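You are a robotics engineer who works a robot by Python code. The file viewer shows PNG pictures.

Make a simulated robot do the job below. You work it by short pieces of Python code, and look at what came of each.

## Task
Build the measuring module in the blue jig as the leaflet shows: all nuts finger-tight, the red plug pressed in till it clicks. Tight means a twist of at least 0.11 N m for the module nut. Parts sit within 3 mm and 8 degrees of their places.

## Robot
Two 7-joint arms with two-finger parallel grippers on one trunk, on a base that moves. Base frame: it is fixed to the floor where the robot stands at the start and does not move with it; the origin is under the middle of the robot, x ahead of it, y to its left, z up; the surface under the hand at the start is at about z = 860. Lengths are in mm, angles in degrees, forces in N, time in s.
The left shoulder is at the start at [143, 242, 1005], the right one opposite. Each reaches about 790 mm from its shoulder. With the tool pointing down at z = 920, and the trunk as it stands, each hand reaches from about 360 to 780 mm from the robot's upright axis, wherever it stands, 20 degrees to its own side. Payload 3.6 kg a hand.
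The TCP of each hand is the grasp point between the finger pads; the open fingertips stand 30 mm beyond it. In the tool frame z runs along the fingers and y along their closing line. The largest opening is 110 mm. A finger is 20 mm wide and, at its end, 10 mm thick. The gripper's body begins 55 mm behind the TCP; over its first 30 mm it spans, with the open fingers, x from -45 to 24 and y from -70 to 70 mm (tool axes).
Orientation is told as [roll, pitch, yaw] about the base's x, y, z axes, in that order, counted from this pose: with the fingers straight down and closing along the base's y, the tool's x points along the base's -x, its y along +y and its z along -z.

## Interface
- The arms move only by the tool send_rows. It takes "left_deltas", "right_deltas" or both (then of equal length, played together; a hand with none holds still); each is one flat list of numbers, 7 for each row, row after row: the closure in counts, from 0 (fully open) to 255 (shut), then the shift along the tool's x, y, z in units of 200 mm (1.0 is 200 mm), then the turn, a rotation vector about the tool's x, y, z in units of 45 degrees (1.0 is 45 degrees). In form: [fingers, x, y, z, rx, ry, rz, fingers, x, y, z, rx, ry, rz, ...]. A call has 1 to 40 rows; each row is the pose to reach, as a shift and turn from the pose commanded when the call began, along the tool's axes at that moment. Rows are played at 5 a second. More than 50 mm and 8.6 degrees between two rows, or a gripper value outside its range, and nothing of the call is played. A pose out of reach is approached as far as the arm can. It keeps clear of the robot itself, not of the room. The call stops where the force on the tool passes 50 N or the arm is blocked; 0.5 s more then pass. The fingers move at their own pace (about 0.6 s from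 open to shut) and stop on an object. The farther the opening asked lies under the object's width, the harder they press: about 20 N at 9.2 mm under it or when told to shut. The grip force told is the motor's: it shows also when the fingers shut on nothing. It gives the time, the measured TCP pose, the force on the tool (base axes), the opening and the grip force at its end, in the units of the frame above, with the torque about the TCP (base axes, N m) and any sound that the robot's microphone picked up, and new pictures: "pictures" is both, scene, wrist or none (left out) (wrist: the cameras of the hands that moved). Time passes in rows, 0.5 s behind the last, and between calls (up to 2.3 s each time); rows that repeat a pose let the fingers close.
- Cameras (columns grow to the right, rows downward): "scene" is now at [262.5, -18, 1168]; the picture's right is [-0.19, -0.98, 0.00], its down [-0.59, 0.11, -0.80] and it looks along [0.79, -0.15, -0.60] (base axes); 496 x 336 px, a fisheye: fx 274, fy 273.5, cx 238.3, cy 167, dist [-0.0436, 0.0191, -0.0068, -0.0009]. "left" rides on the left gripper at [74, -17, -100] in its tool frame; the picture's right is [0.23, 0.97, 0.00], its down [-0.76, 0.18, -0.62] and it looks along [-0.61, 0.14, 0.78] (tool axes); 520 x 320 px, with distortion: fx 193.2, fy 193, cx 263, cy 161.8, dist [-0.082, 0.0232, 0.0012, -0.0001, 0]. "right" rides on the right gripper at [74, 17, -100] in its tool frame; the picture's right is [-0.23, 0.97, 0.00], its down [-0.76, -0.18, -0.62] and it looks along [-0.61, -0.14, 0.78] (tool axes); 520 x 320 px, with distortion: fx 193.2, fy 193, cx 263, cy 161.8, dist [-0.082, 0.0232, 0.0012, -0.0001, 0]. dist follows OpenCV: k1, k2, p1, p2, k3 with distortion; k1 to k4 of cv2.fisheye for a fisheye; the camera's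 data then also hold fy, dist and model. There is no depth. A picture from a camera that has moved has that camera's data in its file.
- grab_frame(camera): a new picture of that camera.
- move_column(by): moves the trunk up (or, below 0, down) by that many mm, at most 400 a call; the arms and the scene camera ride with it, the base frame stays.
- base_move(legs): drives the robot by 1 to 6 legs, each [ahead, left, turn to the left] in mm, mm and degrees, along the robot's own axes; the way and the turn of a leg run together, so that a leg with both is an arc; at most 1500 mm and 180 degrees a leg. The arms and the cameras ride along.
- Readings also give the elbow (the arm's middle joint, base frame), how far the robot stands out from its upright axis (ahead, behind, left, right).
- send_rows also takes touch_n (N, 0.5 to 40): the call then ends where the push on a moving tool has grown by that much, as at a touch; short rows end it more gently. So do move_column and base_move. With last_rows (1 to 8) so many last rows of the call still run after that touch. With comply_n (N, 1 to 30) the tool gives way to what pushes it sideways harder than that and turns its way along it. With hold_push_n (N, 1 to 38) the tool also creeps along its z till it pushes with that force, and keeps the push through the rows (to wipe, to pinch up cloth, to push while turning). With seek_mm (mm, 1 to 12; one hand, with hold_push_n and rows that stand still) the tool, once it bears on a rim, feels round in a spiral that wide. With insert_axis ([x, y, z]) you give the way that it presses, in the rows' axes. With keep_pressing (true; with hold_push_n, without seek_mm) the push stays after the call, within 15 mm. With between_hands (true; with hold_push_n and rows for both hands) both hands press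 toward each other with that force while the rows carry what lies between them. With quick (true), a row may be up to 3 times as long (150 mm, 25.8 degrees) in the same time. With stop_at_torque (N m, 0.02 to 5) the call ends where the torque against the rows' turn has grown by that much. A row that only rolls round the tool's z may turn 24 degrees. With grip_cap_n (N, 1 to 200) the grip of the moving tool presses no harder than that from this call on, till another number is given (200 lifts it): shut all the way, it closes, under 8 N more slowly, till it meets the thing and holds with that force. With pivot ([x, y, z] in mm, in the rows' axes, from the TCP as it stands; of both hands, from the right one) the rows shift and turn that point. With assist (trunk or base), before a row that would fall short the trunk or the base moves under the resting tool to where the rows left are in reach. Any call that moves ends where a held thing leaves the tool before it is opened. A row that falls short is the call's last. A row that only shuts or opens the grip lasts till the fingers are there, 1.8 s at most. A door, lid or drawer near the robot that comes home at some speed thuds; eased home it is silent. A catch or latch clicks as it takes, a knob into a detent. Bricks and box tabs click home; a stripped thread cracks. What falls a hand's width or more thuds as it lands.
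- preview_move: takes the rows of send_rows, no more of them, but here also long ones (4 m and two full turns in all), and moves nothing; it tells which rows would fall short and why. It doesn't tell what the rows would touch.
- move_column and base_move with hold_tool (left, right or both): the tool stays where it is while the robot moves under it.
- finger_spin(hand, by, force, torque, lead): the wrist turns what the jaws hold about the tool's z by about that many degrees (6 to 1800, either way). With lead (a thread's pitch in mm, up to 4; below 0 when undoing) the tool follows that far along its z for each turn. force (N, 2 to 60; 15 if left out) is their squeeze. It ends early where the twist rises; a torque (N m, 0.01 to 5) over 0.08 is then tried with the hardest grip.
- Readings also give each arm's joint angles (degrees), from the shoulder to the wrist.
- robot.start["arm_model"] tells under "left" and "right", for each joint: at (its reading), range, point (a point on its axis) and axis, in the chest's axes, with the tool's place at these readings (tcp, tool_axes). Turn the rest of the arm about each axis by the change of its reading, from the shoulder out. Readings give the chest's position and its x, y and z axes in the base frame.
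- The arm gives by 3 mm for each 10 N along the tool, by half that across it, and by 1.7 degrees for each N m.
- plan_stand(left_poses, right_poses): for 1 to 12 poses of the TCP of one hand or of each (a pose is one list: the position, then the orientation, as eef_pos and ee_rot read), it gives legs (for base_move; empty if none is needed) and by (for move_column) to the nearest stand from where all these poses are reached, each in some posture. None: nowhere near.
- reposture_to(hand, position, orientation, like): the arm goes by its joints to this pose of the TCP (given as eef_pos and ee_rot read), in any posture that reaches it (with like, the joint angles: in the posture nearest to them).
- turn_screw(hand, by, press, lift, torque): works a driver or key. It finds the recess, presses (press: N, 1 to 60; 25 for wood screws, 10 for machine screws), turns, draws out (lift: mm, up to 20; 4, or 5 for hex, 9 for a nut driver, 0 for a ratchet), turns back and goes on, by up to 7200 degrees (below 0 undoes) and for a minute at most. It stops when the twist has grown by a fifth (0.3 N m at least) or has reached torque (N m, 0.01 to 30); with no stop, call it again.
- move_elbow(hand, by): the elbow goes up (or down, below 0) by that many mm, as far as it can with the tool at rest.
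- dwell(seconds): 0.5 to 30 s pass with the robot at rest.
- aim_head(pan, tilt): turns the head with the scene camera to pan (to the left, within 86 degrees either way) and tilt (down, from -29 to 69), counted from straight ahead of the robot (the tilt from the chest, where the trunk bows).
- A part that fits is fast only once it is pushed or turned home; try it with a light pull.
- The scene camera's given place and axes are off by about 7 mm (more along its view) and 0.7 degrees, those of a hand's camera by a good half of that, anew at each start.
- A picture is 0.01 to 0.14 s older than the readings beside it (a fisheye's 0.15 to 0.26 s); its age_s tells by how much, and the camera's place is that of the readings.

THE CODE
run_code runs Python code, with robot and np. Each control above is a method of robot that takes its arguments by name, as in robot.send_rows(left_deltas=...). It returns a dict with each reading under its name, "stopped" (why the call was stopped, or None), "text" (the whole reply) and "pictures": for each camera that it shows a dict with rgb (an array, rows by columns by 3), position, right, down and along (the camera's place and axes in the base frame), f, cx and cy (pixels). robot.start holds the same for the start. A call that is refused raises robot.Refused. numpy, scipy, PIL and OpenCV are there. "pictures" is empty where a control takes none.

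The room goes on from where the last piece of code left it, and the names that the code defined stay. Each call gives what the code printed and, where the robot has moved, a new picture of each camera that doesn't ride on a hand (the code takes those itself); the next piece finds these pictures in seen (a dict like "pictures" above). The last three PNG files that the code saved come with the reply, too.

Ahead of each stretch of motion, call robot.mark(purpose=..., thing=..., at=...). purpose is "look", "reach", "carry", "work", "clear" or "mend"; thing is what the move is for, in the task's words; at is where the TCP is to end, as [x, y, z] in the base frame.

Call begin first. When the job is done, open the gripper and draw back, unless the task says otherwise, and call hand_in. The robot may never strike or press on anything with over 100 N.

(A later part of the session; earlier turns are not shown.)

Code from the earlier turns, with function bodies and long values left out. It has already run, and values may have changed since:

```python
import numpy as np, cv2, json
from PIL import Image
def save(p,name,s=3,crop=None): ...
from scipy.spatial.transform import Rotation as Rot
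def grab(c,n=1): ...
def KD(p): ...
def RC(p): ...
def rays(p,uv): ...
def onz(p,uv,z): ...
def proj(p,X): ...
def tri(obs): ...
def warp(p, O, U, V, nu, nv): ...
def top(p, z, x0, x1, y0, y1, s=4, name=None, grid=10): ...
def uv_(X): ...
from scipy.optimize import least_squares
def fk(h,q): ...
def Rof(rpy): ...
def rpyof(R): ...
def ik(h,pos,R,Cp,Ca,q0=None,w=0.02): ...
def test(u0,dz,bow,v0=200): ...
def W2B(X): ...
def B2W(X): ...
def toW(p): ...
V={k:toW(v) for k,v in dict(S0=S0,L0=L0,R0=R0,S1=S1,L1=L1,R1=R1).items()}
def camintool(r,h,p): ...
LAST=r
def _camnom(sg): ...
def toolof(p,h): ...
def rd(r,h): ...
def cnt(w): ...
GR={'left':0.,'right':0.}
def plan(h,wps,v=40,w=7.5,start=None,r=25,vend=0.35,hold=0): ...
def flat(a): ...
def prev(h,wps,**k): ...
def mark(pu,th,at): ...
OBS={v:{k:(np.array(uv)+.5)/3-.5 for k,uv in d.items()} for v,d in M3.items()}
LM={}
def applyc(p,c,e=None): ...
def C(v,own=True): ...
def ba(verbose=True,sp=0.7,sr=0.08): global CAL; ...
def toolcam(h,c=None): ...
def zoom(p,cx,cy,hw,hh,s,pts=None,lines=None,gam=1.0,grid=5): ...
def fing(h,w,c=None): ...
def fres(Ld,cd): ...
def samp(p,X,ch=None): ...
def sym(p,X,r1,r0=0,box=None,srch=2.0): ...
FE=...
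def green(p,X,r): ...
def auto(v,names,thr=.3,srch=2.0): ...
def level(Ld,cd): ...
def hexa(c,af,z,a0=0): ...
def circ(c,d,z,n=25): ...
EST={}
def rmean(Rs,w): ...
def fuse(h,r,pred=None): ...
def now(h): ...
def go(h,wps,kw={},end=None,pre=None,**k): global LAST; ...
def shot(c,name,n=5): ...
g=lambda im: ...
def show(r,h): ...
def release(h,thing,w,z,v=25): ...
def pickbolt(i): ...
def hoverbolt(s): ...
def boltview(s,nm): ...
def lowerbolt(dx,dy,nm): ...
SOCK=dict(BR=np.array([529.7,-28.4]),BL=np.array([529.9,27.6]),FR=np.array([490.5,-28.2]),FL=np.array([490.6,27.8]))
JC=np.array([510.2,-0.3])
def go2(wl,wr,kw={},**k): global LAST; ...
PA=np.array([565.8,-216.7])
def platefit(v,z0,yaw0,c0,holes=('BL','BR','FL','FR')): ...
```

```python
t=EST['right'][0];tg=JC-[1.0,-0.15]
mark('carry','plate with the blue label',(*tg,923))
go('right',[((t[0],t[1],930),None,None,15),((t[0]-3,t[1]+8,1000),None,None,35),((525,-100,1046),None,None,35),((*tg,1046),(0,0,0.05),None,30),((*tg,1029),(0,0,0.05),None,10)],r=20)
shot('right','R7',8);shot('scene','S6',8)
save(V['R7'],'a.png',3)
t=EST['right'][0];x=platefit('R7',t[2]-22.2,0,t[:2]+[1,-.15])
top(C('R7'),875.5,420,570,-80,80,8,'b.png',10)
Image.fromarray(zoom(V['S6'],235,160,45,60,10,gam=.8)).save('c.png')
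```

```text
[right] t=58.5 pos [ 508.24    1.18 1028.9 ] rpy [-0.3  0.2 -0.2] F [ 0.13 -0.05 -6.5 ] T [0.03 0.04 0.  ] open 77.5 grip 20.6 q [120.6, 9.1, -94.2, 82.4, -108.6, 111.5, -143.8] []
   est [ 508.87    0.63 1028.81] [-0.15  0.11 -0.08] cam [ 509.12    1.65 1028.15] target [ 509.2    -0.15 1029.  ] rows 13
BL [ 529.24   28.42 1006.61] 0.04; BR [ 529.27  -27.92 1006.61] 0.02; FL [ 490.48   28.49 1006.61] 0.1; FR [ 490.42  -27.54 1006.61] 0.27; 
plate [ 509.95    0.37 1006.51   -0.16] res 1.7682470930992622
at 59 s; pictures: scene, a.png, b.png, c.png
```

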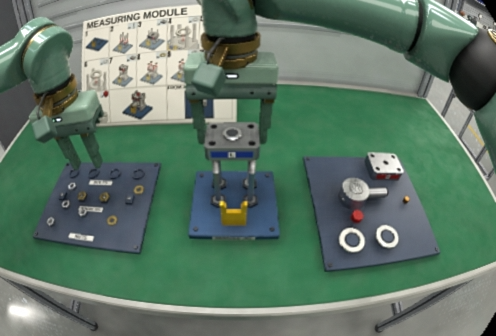

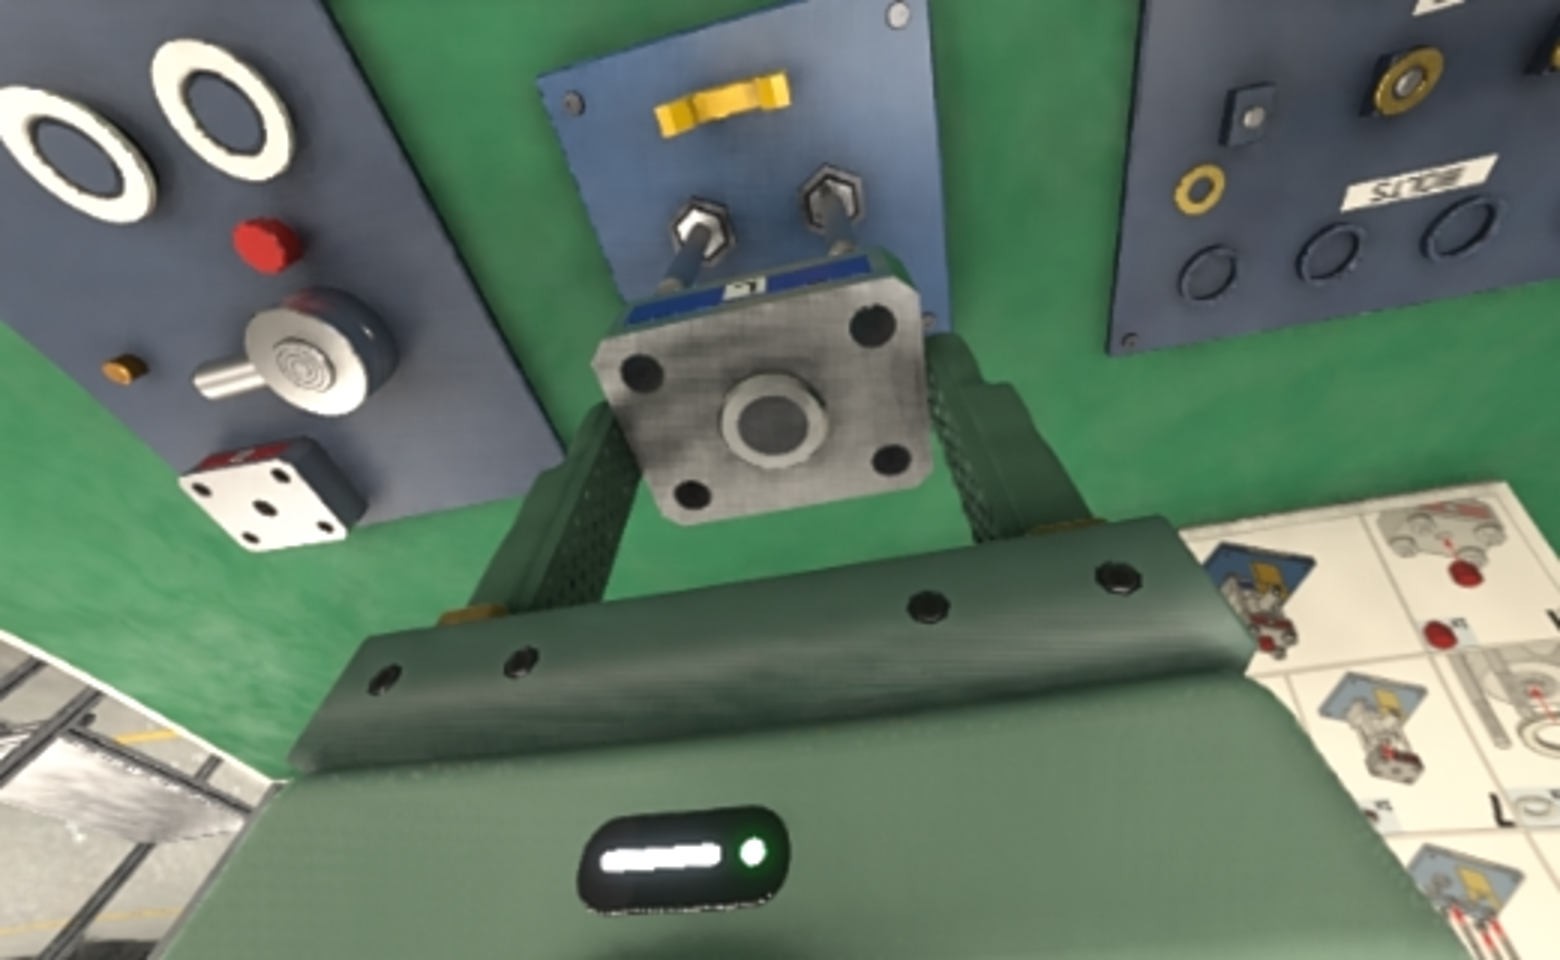

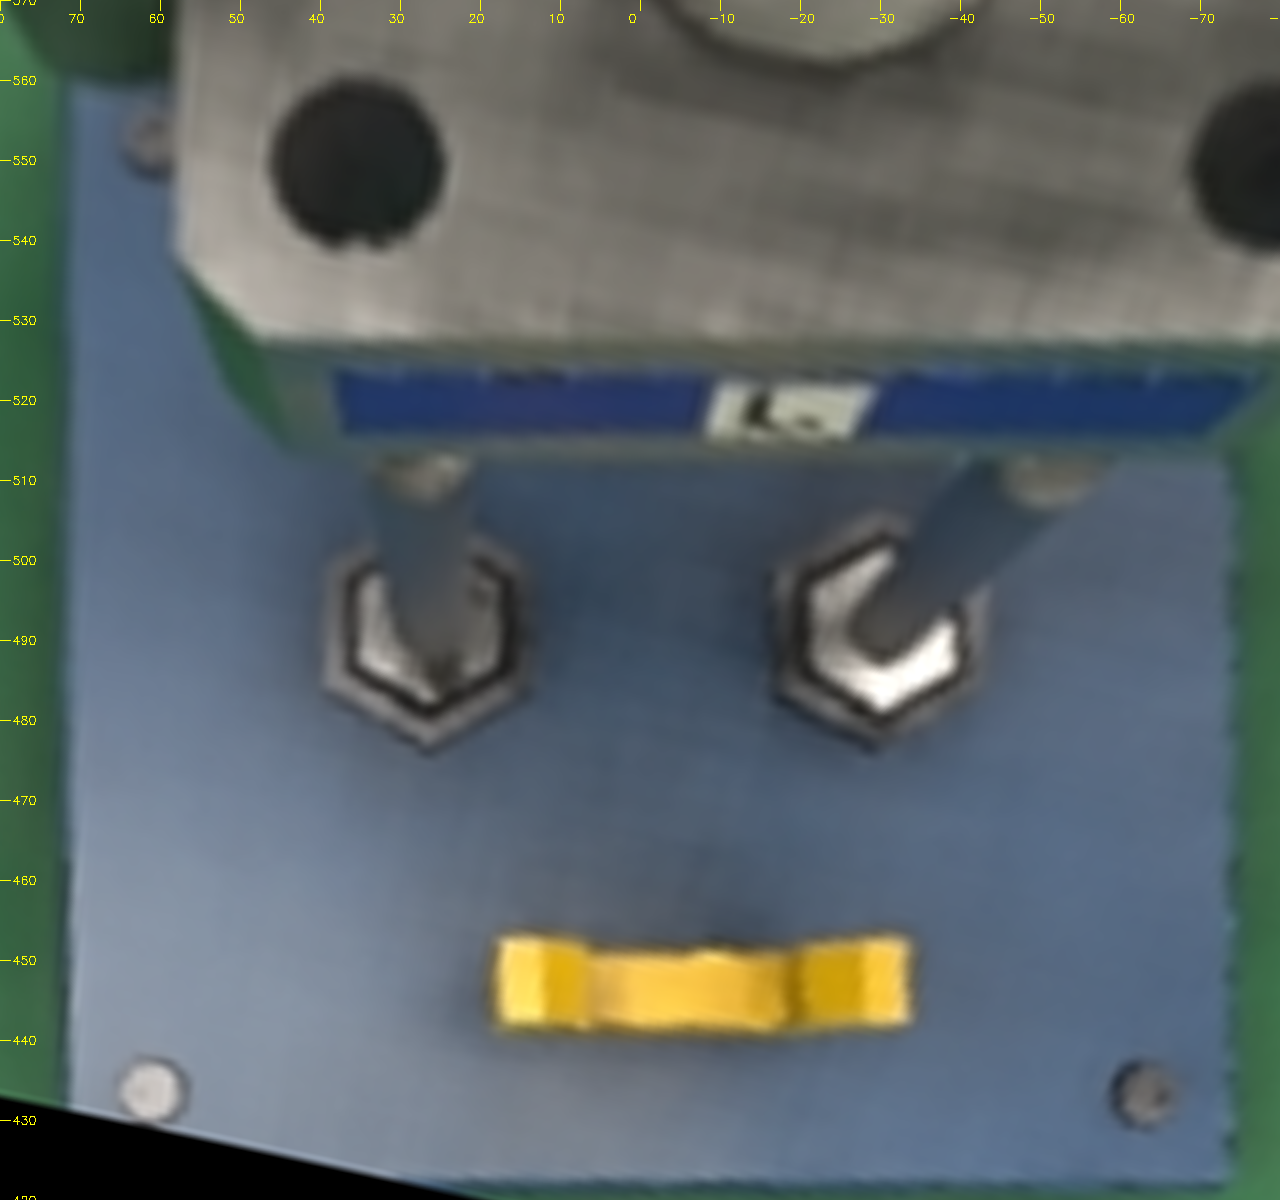

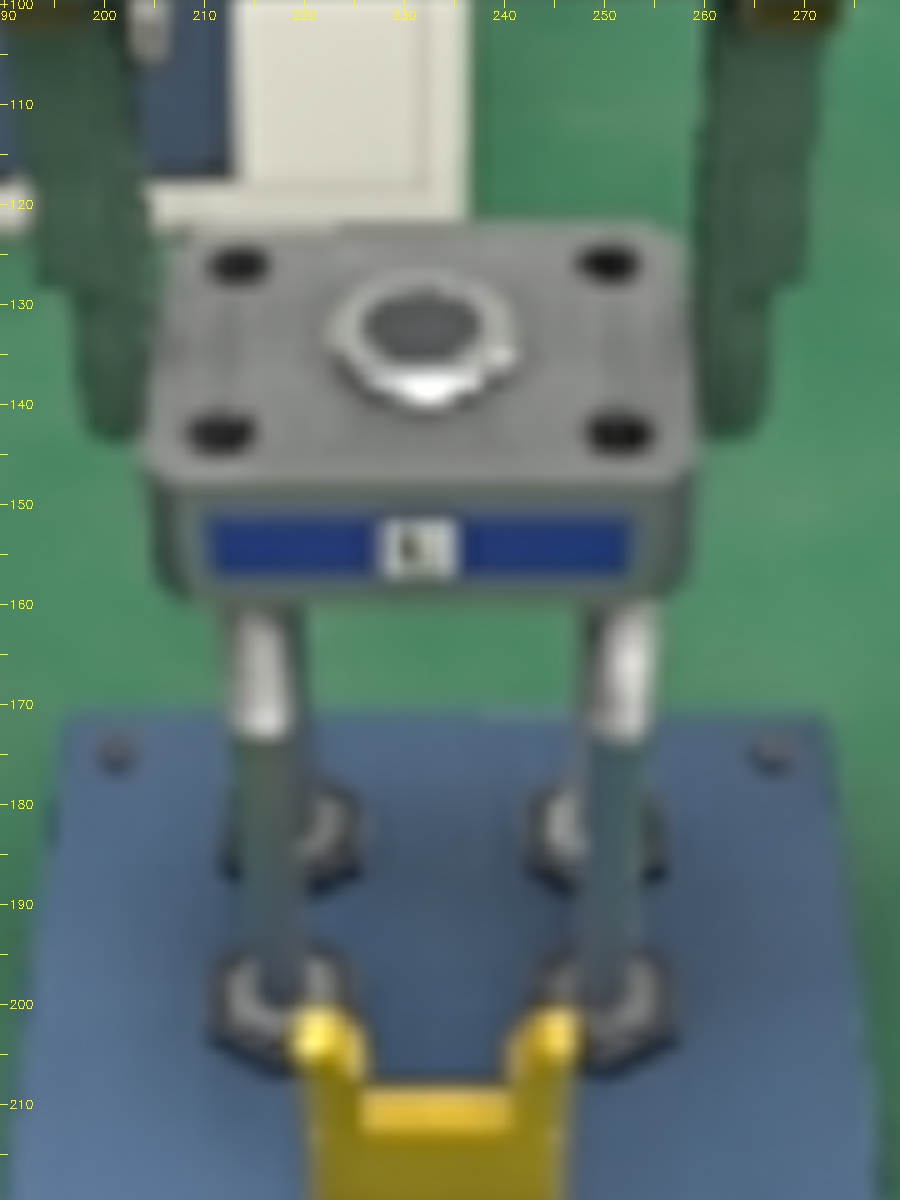

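```python
t=EST['right'][0];tg=t[:2]+[0.2,-1.8]
mark('carry','plate with the blue label',(*tg,922))
go('right',[((*tg,1026),(0,0,-0.1),None,2.5),((*tg,1014),None,None,3),((*tg,919),None,None,5)],kw=dict(touch_n=5),r=1)
shot('right','R8',6);shot('scene','S7',6)
save(V['R8'],'a.png',3)
Image.fromarray(zoom(V['S7'],235,170,45,60,10,gam=.8)).save('c.png')
```

```text
[right] t=64.1 pos [509.76  -0.35 927.5 ] rpy [-0.2  0.2 -0.2] F [ 0.63  0.05 -7.2 ] T [ 0.04 -0.03  0.03] open 77.5 grip 19.9 q [109.8, 10.1, -98.2, 86.3, -113.6, 100.8, -136.2] ["stopped in row 26 (right hand): the force on the tool changed by as much as was asked; the commanded pose now lies on the row's line, as far along as the tool got"]
   est [509.5   -0.57 927.14] [-0.18  0.2  -0.23] cam [509.03  -0.96 926.49] target [509.07  -1.17 919.  ] rows 26
at 64 s; pictures: scene, a.png, c.png
```

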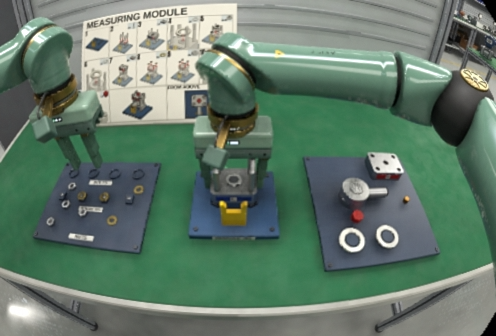

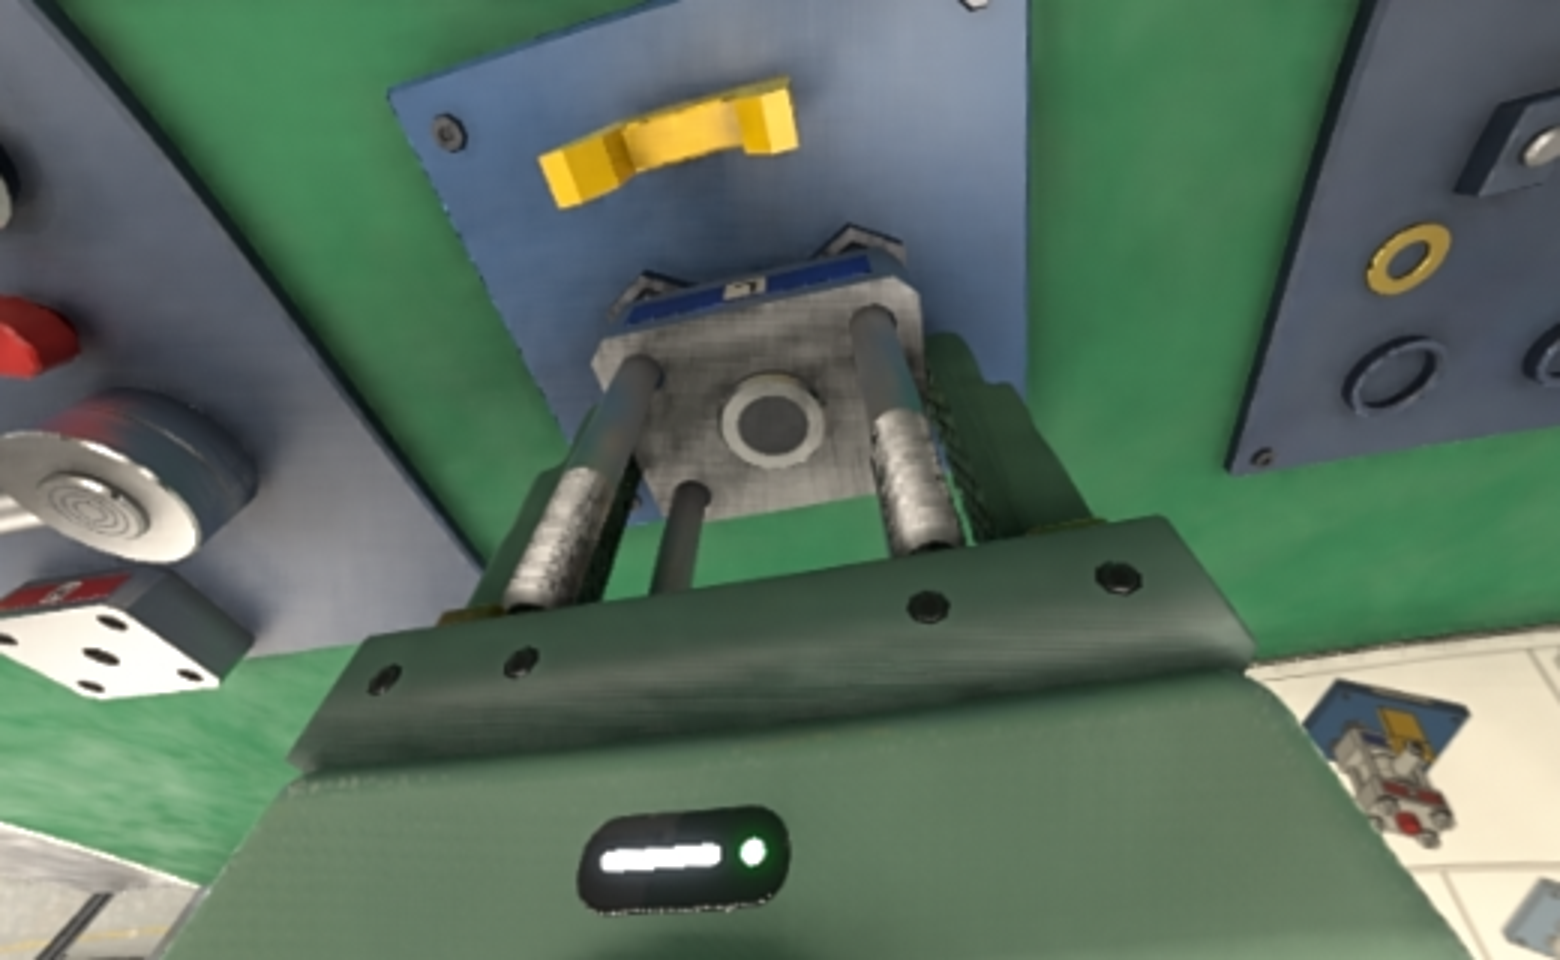

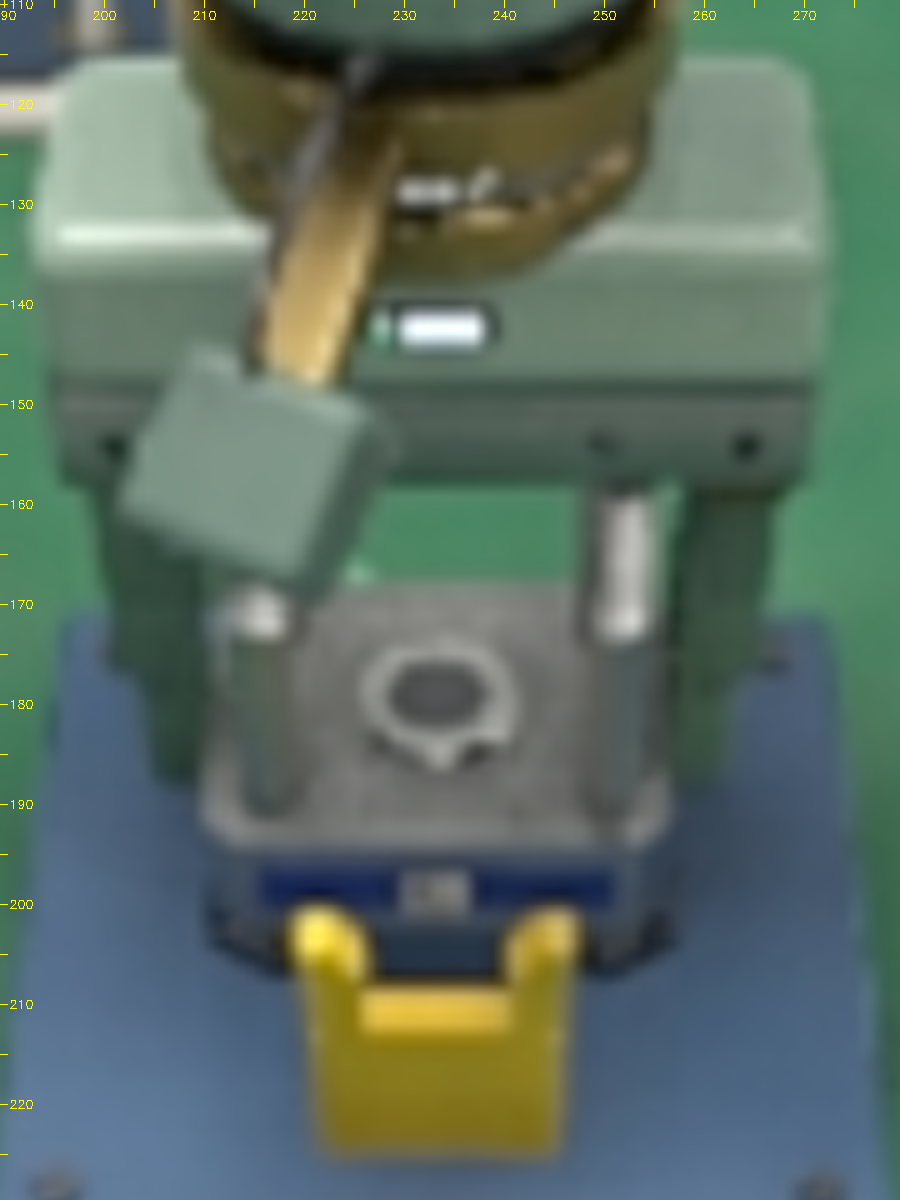

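```python
def edgez(v,uv,x):
    p=C(v);d=rays(p,uv)[0];o=p['position'];return o+d*(x-o[0])/d[0]
p=C('R7');print(p['position'])
for xr in (527.5,512.7): print(edgez('R7',proj(p,[xr,0,875.5]),509.95-30.25))
# side views: plane x = const
def front(v,x,y0,y1,z0,z1,s=10,g=.7):
    p=C(v);im=warp(p,[x,y1,z1],[0,-1/s,0],[0,0,-1/s],int((y1-y0)*s),int((z1-z0)*s));im=(255*(im/255.)**g).astype(np.uint8).copy()
    for z in range(int(np.ceil(z0/5)*5),int(z1),5): r=int((z1-z)*s);cv2.line(im,(0,r),(12,r),(255,255,0),1);cv2.putText(im,str(z),(14,r+4),0,.4,(255,255,0),1)
    for y in range(int(np.ceil(y0/10)*10),int(y1),10): c=int((y1-y)*s);cv2.line(im,(c,0),(c,10),(255,255,0),1);cv2.putText(im,str(y),(c-10,22),0,.4,(255,255,0),1)
    return im
shot('left','L18',6)
a=front('S7',480,-55,55,860,1000,6);b=front('S6',480,-55,55,880,1020,6)
Image.fromarray(np.hstack([a,b])).save('a.png')
save(V['L18'],'b.png',3)
p=C('R8');L=[proj(p,circ(SOCK[s]+[0,-.5],7.5,976.6)) for s in ('FL','FR')]
Image.fromarray(zoom(p,245,180,90,35,9,lines=L,gam=.6)).save('c.png')
```

```text
[ 433.41   22.05 1132.58]
[ 479.7    11.2  1006.11]
[479.7    9.18 982.5 ]
at 64 s; pictures: a.png, b.png, c.png
```

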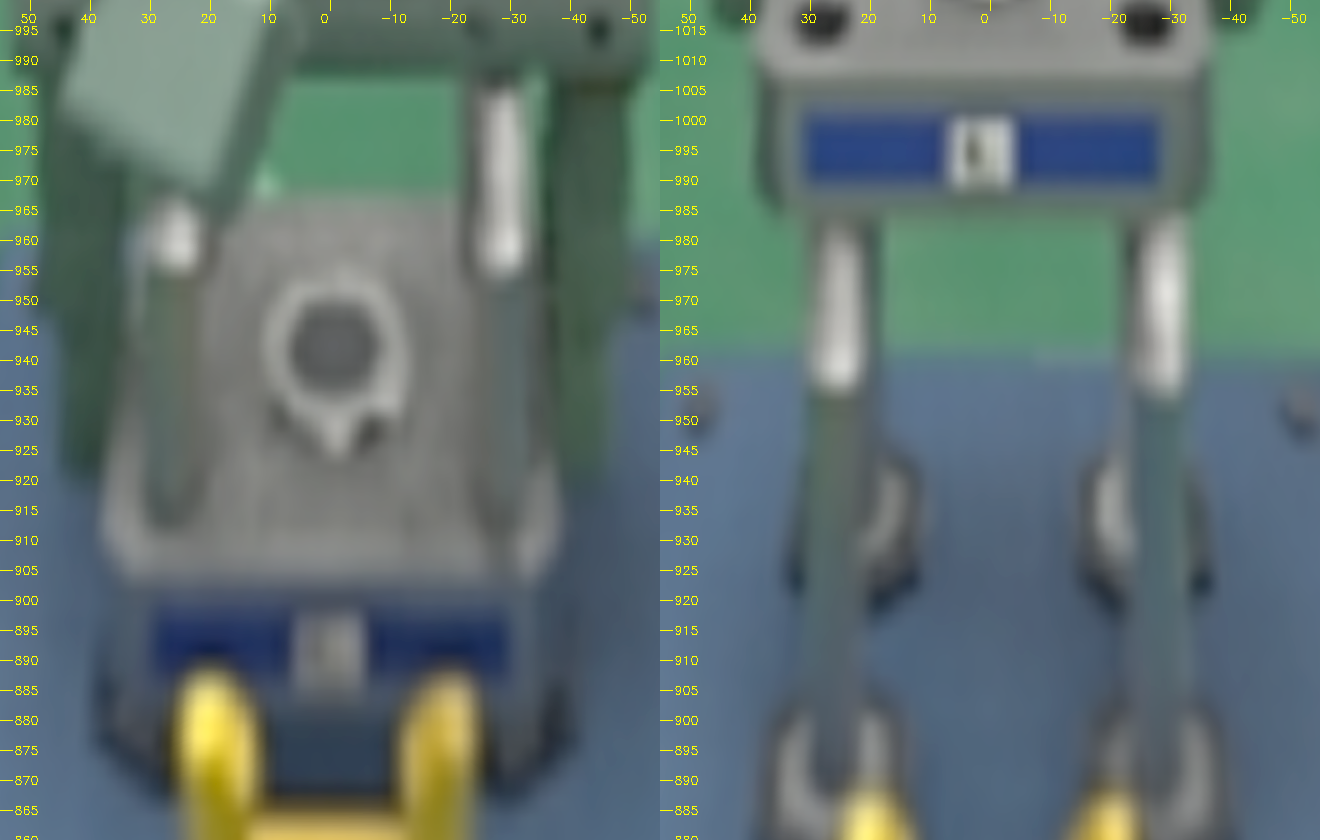

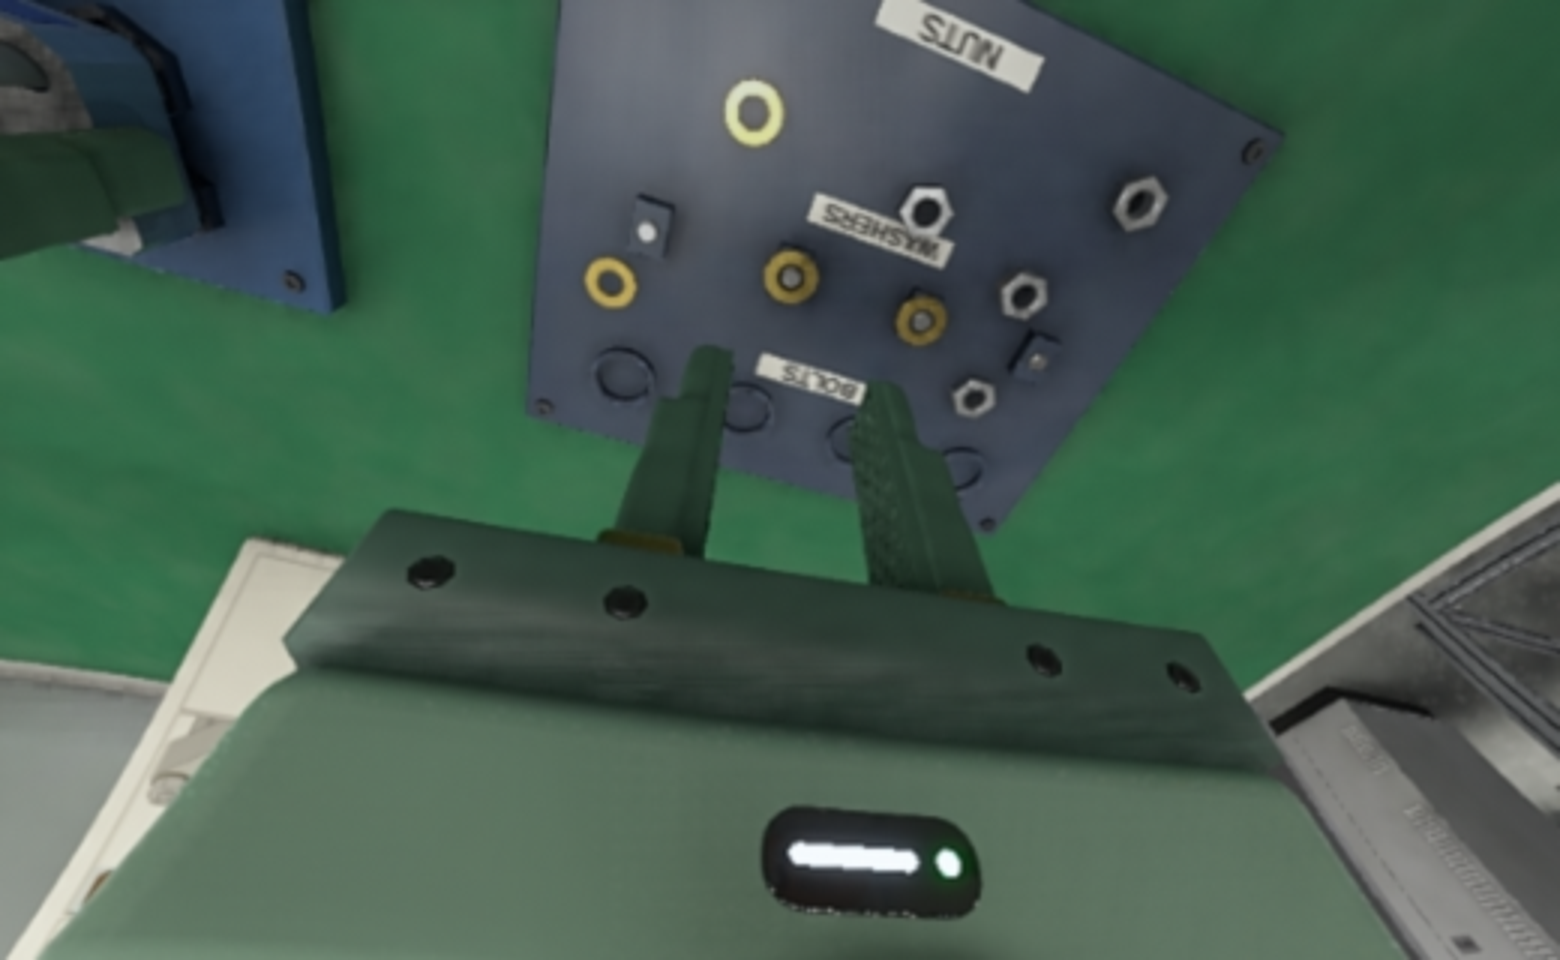

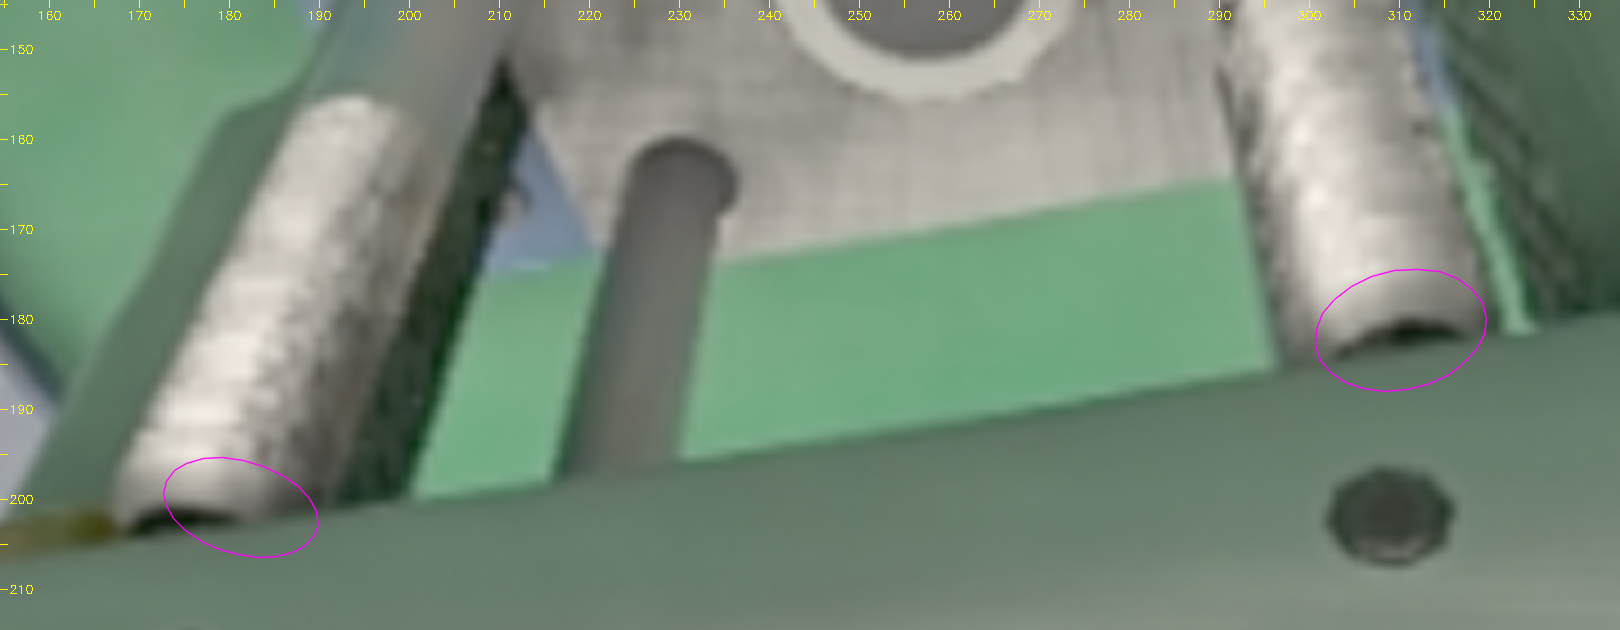

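```python
release('right','plate with the blue label',90,1022,v=30)
shot('right','R9',8);shot('scene','S8',6)
RG1=LM['ring1'][:2]+[-.3,-.5]
mark('reach','white ring',(*RG1,902))
go('right',[((470,-110,1020),(0,0,-25),70),((*RG1,965),(0,0,-60),62),((*RG1,930),(0,0,-60),62,20)],r=40)
shot('right','R10',8);shot('scene','S9',8)
save(V['R10'],'a.png',3)
Image.fromarray(np.hstack([front('S9',480,-55,55,860,1000,6),top(C('R9'),901,460,560,-55,55,8.4,None,10)])).save('b.png')
auto('R10',['ring1','ring2','BBL','BBR','BFL','BFR','BC','rFL'])
```

```text
[right] t=66.6 pos [ 507.93   -2.43 1019.8 ] rpy [-0.2 -0.2 -0.1] F [-0.47 -0.42  0.2 ] T [-0.04  0.02  0.01] open 89.9 grip 0.0 q [120.5, 10.0, -95.6, 83.8, -107.5, 108.9, -142.4] []
   est [ 508.31   -2.25 1019.46] [-0.13 -0.17 -0.13] cam [ 509.     -1.94 1018.86] target [ 509.5    -0.57 1022.  ] rows 6
[right] t=69.4 pos [ 400.8  -199.99  930.5 ] rpy [  0.1   0.1 -59.7] F [-0.5 -0.1  0. ] T [-0.04 -0.02  0.  ] open 62.4 grip 0.2 q [107.4, 52.8, -93.9, 129.6, -121.5, 106.5, -78.0] []
   est [ 401.12 -199.62  930.43] [  0.06   0.09 -59.85] cam [ 401.82 -200.57  931.38] target [ 401.07 -198.99  930.  ] rows 12
R10 ring1[-2.6 -1.3] ring2[-2.6 -1.9] (rFL x 0.66)
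at 69 s; pictures: scene, a.png, b.png
```

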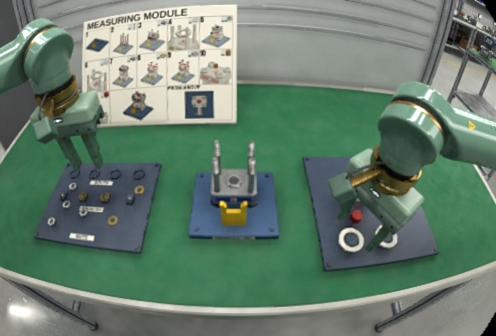

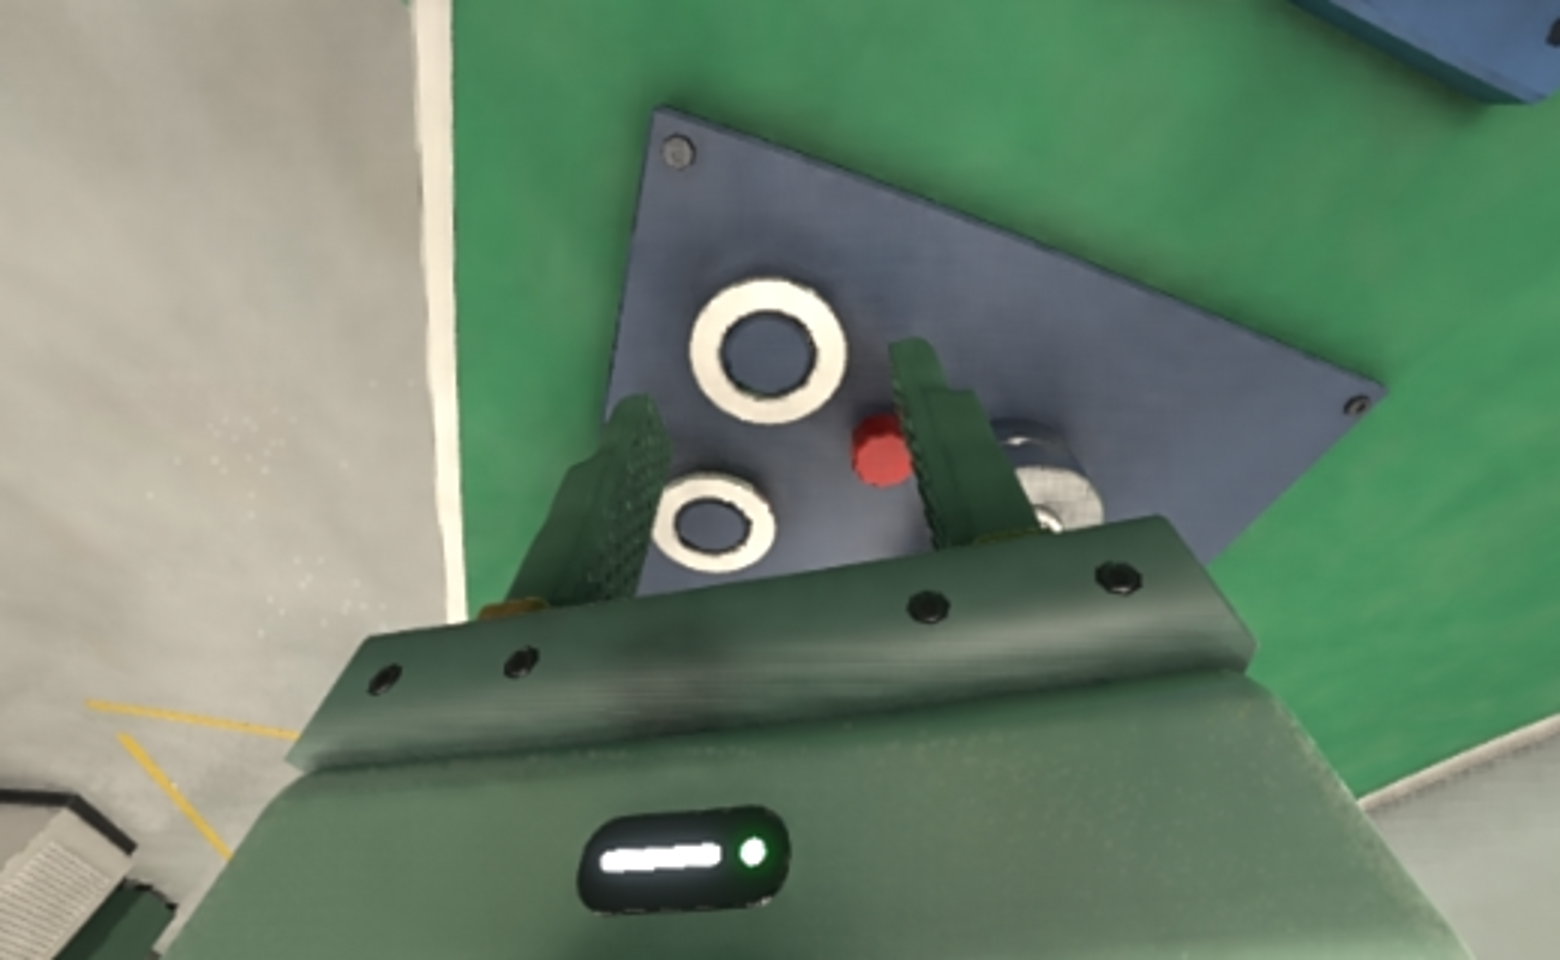

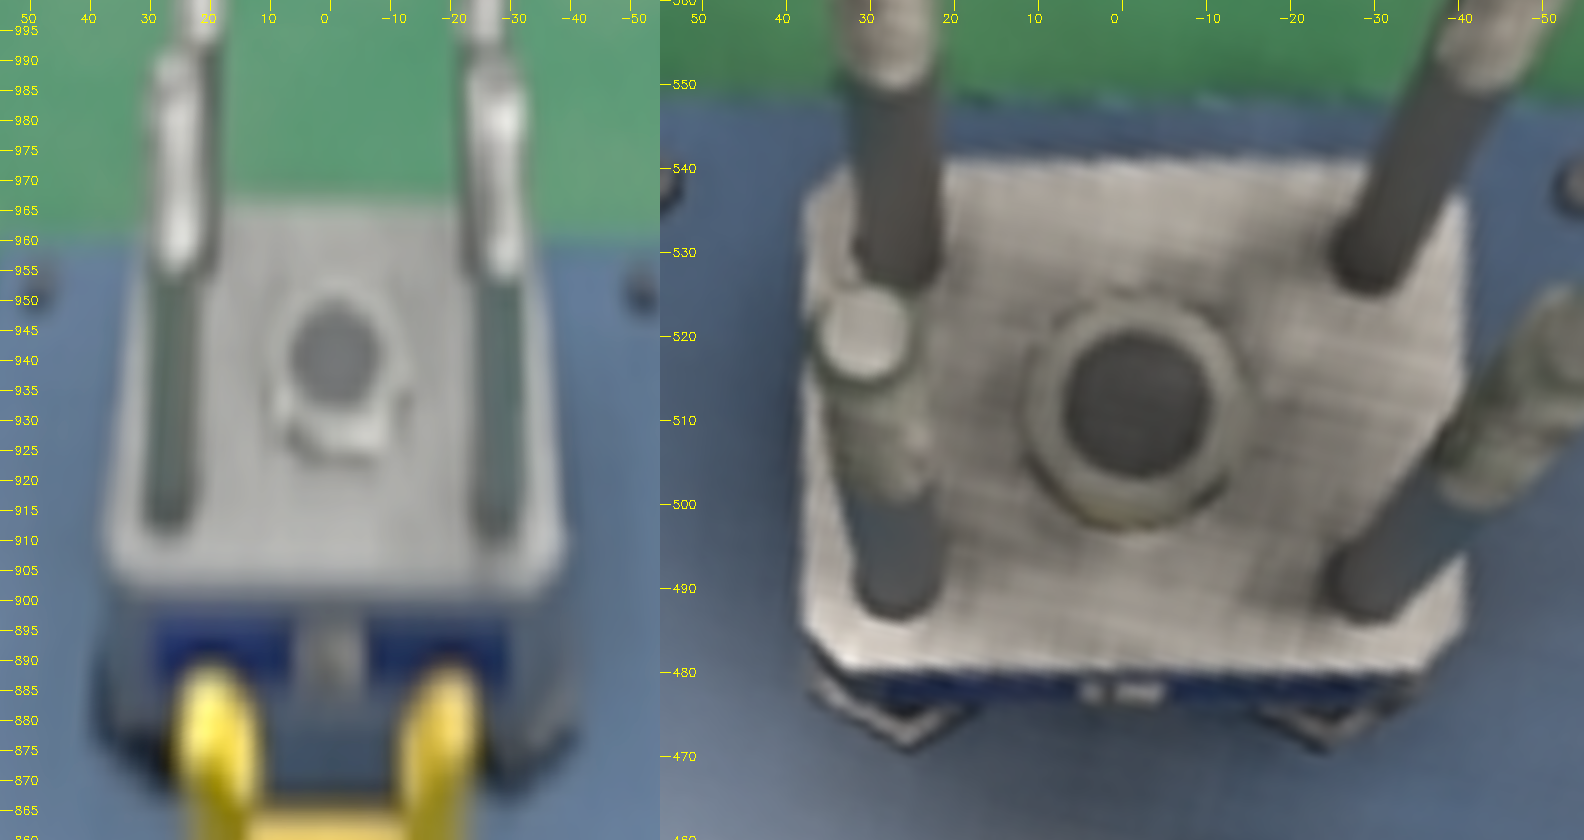

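```python
for v in ('R7','R8','R9'): auto(v,['ring1','ring2','BBL','BBR','BFL','BFR','BC','wf2','labB','jFL','jFR'],srch=2.5)
for v in ('R6',): auto(v,['BBL','BBR','BFL','BFR','BC','ABL','ABR','AFL'],srch=2.5)
OBS['R10']['rFL']=(np.array([678,151])+.5)/3-.5;OBS['R10']['rBL']=(np.array([1357,406])+.5)/3-.5
OBS['R7'].update(jFR=(np.array([573,103])+.5)/3-.5,jFL=(np.array([898,14])+.5)/3-.5,lBR=(np.array([1130,341])+.5)/3-.5)
ba()
a=top(C('R10'),876,365,470,-305,-165,7,None,10)
Image.fromarray(a).save('a.png')
Image.fromarray(np.vstack([zoom(V['R7'],50,42,52,34,12,gam=.9),zoom(V['S0'],350,208,52,22,12,gam=.9)])).save('b.png')
```

```text
R7 ring1[ 0.9 -0.7] ring2[ 1.4 -0.1] BBL[ 0.8 -1.3] BBR[ 0.9 -1.1] BFL[ 0.3 -1. ] BFR[ 0.9 -0.9] BC[ 0.5 -0.9] wf2[ 0.2 -0.6] labB[ 0.1 -0.1] (jFR x 0.68)
R8 BBL[0.8 2.5] (BBR x 1.08) BFL[0.4 2.9] (BC x 0.88) wf2[0. 1.] (jFR x 0.47)
R9 ring1[-0.3 -0.6] BBL[-0.6 -1.6] BBR[-0.3 -1.8] BFL[-0.8 -1.3] BFR[-0.2 -1.3] BC[-0.7 -1.4] wf2[-1.  -1.3] labB[-1.2 -1.5] (jFR x 0.56)
R6 BBR[-1.  -0.5] BFL[-1.2  0. ] BFR[-0.9 -0.2] BC[-1.2 -0.2] ABL[-0.7 -0.5] ABR[-0.5 -0.8] AFL[-0.1 -0.7]
scene [ 6.56  0.91  2.11 -0.09  0.13 -0.19] +- [0.72 0.8  0.56 0.1  0.08 0.07]
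left [-1.38  1.62 -2.91 -0.02  0.1   0.26] +- [0.26 0.31 0.42 0.1  0.07 0.07]
right [ 4.06  0.6  -4.74 -0.18  0.25 -0.27] +- [0.28 0.31 0.41 0.09 0.07 0.06]
S0 23 rms 0.27 worst wf1 0.70 [-0.27 -0.26 -0.02 -0.03  0.06  0.04]
S1 23 rms 0.24 worst rFL 0.69 [-0.47  0.16  0.03 -0.   -0.02 -0.01]
S2 24 rms 0.33 worst lFL 0.87 [ 0.43  0.07  0.01  0.01 -0.04 -0.05]
L1 26 rms 0.22 worst jFR 0.76 [-0.12 -0.39  0.27 -0.02 -0.01  0.02]
R1 22 rms 0.34 worst rFR 1.12 [-0.88  0.69  0.5   0.03 -0.01  0.09]
L0 13 rms 0.27 worst rFL 0.77 [-0.2  -0.05  0.25  0.03  0.03  0.01]
R0 14 rms 0.31 worst rFR 0.63 [ 0.07  0.26  0.59  0.06 -0.07  0.02]
S4 22 rms 0.23 worst jFR 0.50 [ 0.37 -0.07 -0.18 -0.01 -0.    0.01]
L4 10 rms 0.08 worst n2 0.16 [-0.23 -0.1  -0.26 -0.01  0.01 -0.04]
L5 7 rms 0.07 worst labB 0.11 [-0.01 -0.78 -0.63 -0.05  0.    0.  ]
L6 8 rms 0.08 worst labN 0.13 [-0.3  -0.97  0.07 -0.04  0.02 -0.04]
L10 5 rms 0.04 worst ws3 0.05 [ 0.44 -0.33 -0.08 -0.01 -0.02 -0.  ]
L13 2 rms 0.10 worst n2 0.12 [-0.74  0.02  0.29  0.    0.03  0.01]
R3 14 rms 0.12 worst wf2 0.20 [-0.57  0.51  0.33  0.05  0.04  0.05]
R5 7 rms 0.15 worst ABL 0.20 [ 0.16  0.38  0.01  0.06 -0.01 -0.09]
L17 6 rms 0.12 worst wf2 0.26 [ 1.    0.41 -0.37  0.01 -0.05  0.02]
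R10 4 rms 0.19 worst rBL 0.31 [ 1.83  0.26 -1.23  0.02 -0.    0.09]
R7 12 rms 0.15 worst lBR 0.27 [-0.15  0.72 -0.31 -0.03  0.05 -0.05]
R8 3 rms 0.12 worst BBL 0.20 [-0.77 -1.03  0.33 -0.07  0.01 -0.12]
R9 8 rms 0.10 worst BBL 0.14 [ 0.56  0.41  0.17  0.08 -0.01  0.  ]
R6 7 rms 0.22 worst AFL 0.40 [-0.15  0.09  0.22 -0.05  0.01  0.11]
ABL[ 585.2 -188.   889.2]; ABR[ 585.2 -244.   889.1]; AFL[ 546.4 -188.1  889. ]; AFR[ 546.  -243.9  889.2]; BBL[ 591.9 -299.8  889.1]; BBR[ 589.1 -355.7  889.2]; BC[ 570.9 -326.8  889.1]; BFL[ 552.7 -297.9  889.1]; BFR[ 550.1 -354.   889. ]; jBL[552.9  61.7 871.6]; jBR[551.7 -64.2 871.4]; jFL[432.8  62.7 871.4]; jFR[432.1 -63.4 871.4]; lBR[588.1 163.1 864.7]; lFL[396.3 396.5 865.2]; lFR[395.1 164.5 864.7]; labB[535.7 279.1 865.9]; labN[403.8 279.5 865.8]; n1[455.1 290.2 872.9]; n2[470.8 340.6 873.3]; n3[518.6 344.6 873.7]; n4[426.  363.1 872.8]; rBL[ 605.1 -155.8  865.1]; rFL[ 363.2 -154.2  864.5]; rFR[ 360.7 -386.5  864. ]; ring1[ 400.8 -198.7  875.7]; ring2[ 400.2 -271.   875.6]; wf1[444.9 222.2 867.2]; wf2[518.9 184.5 867.3]; ws2[492.6 251.  875.4]; ws3[492.9 305.8 876.3]
at 69 s; pictures: a.png, b.png
```

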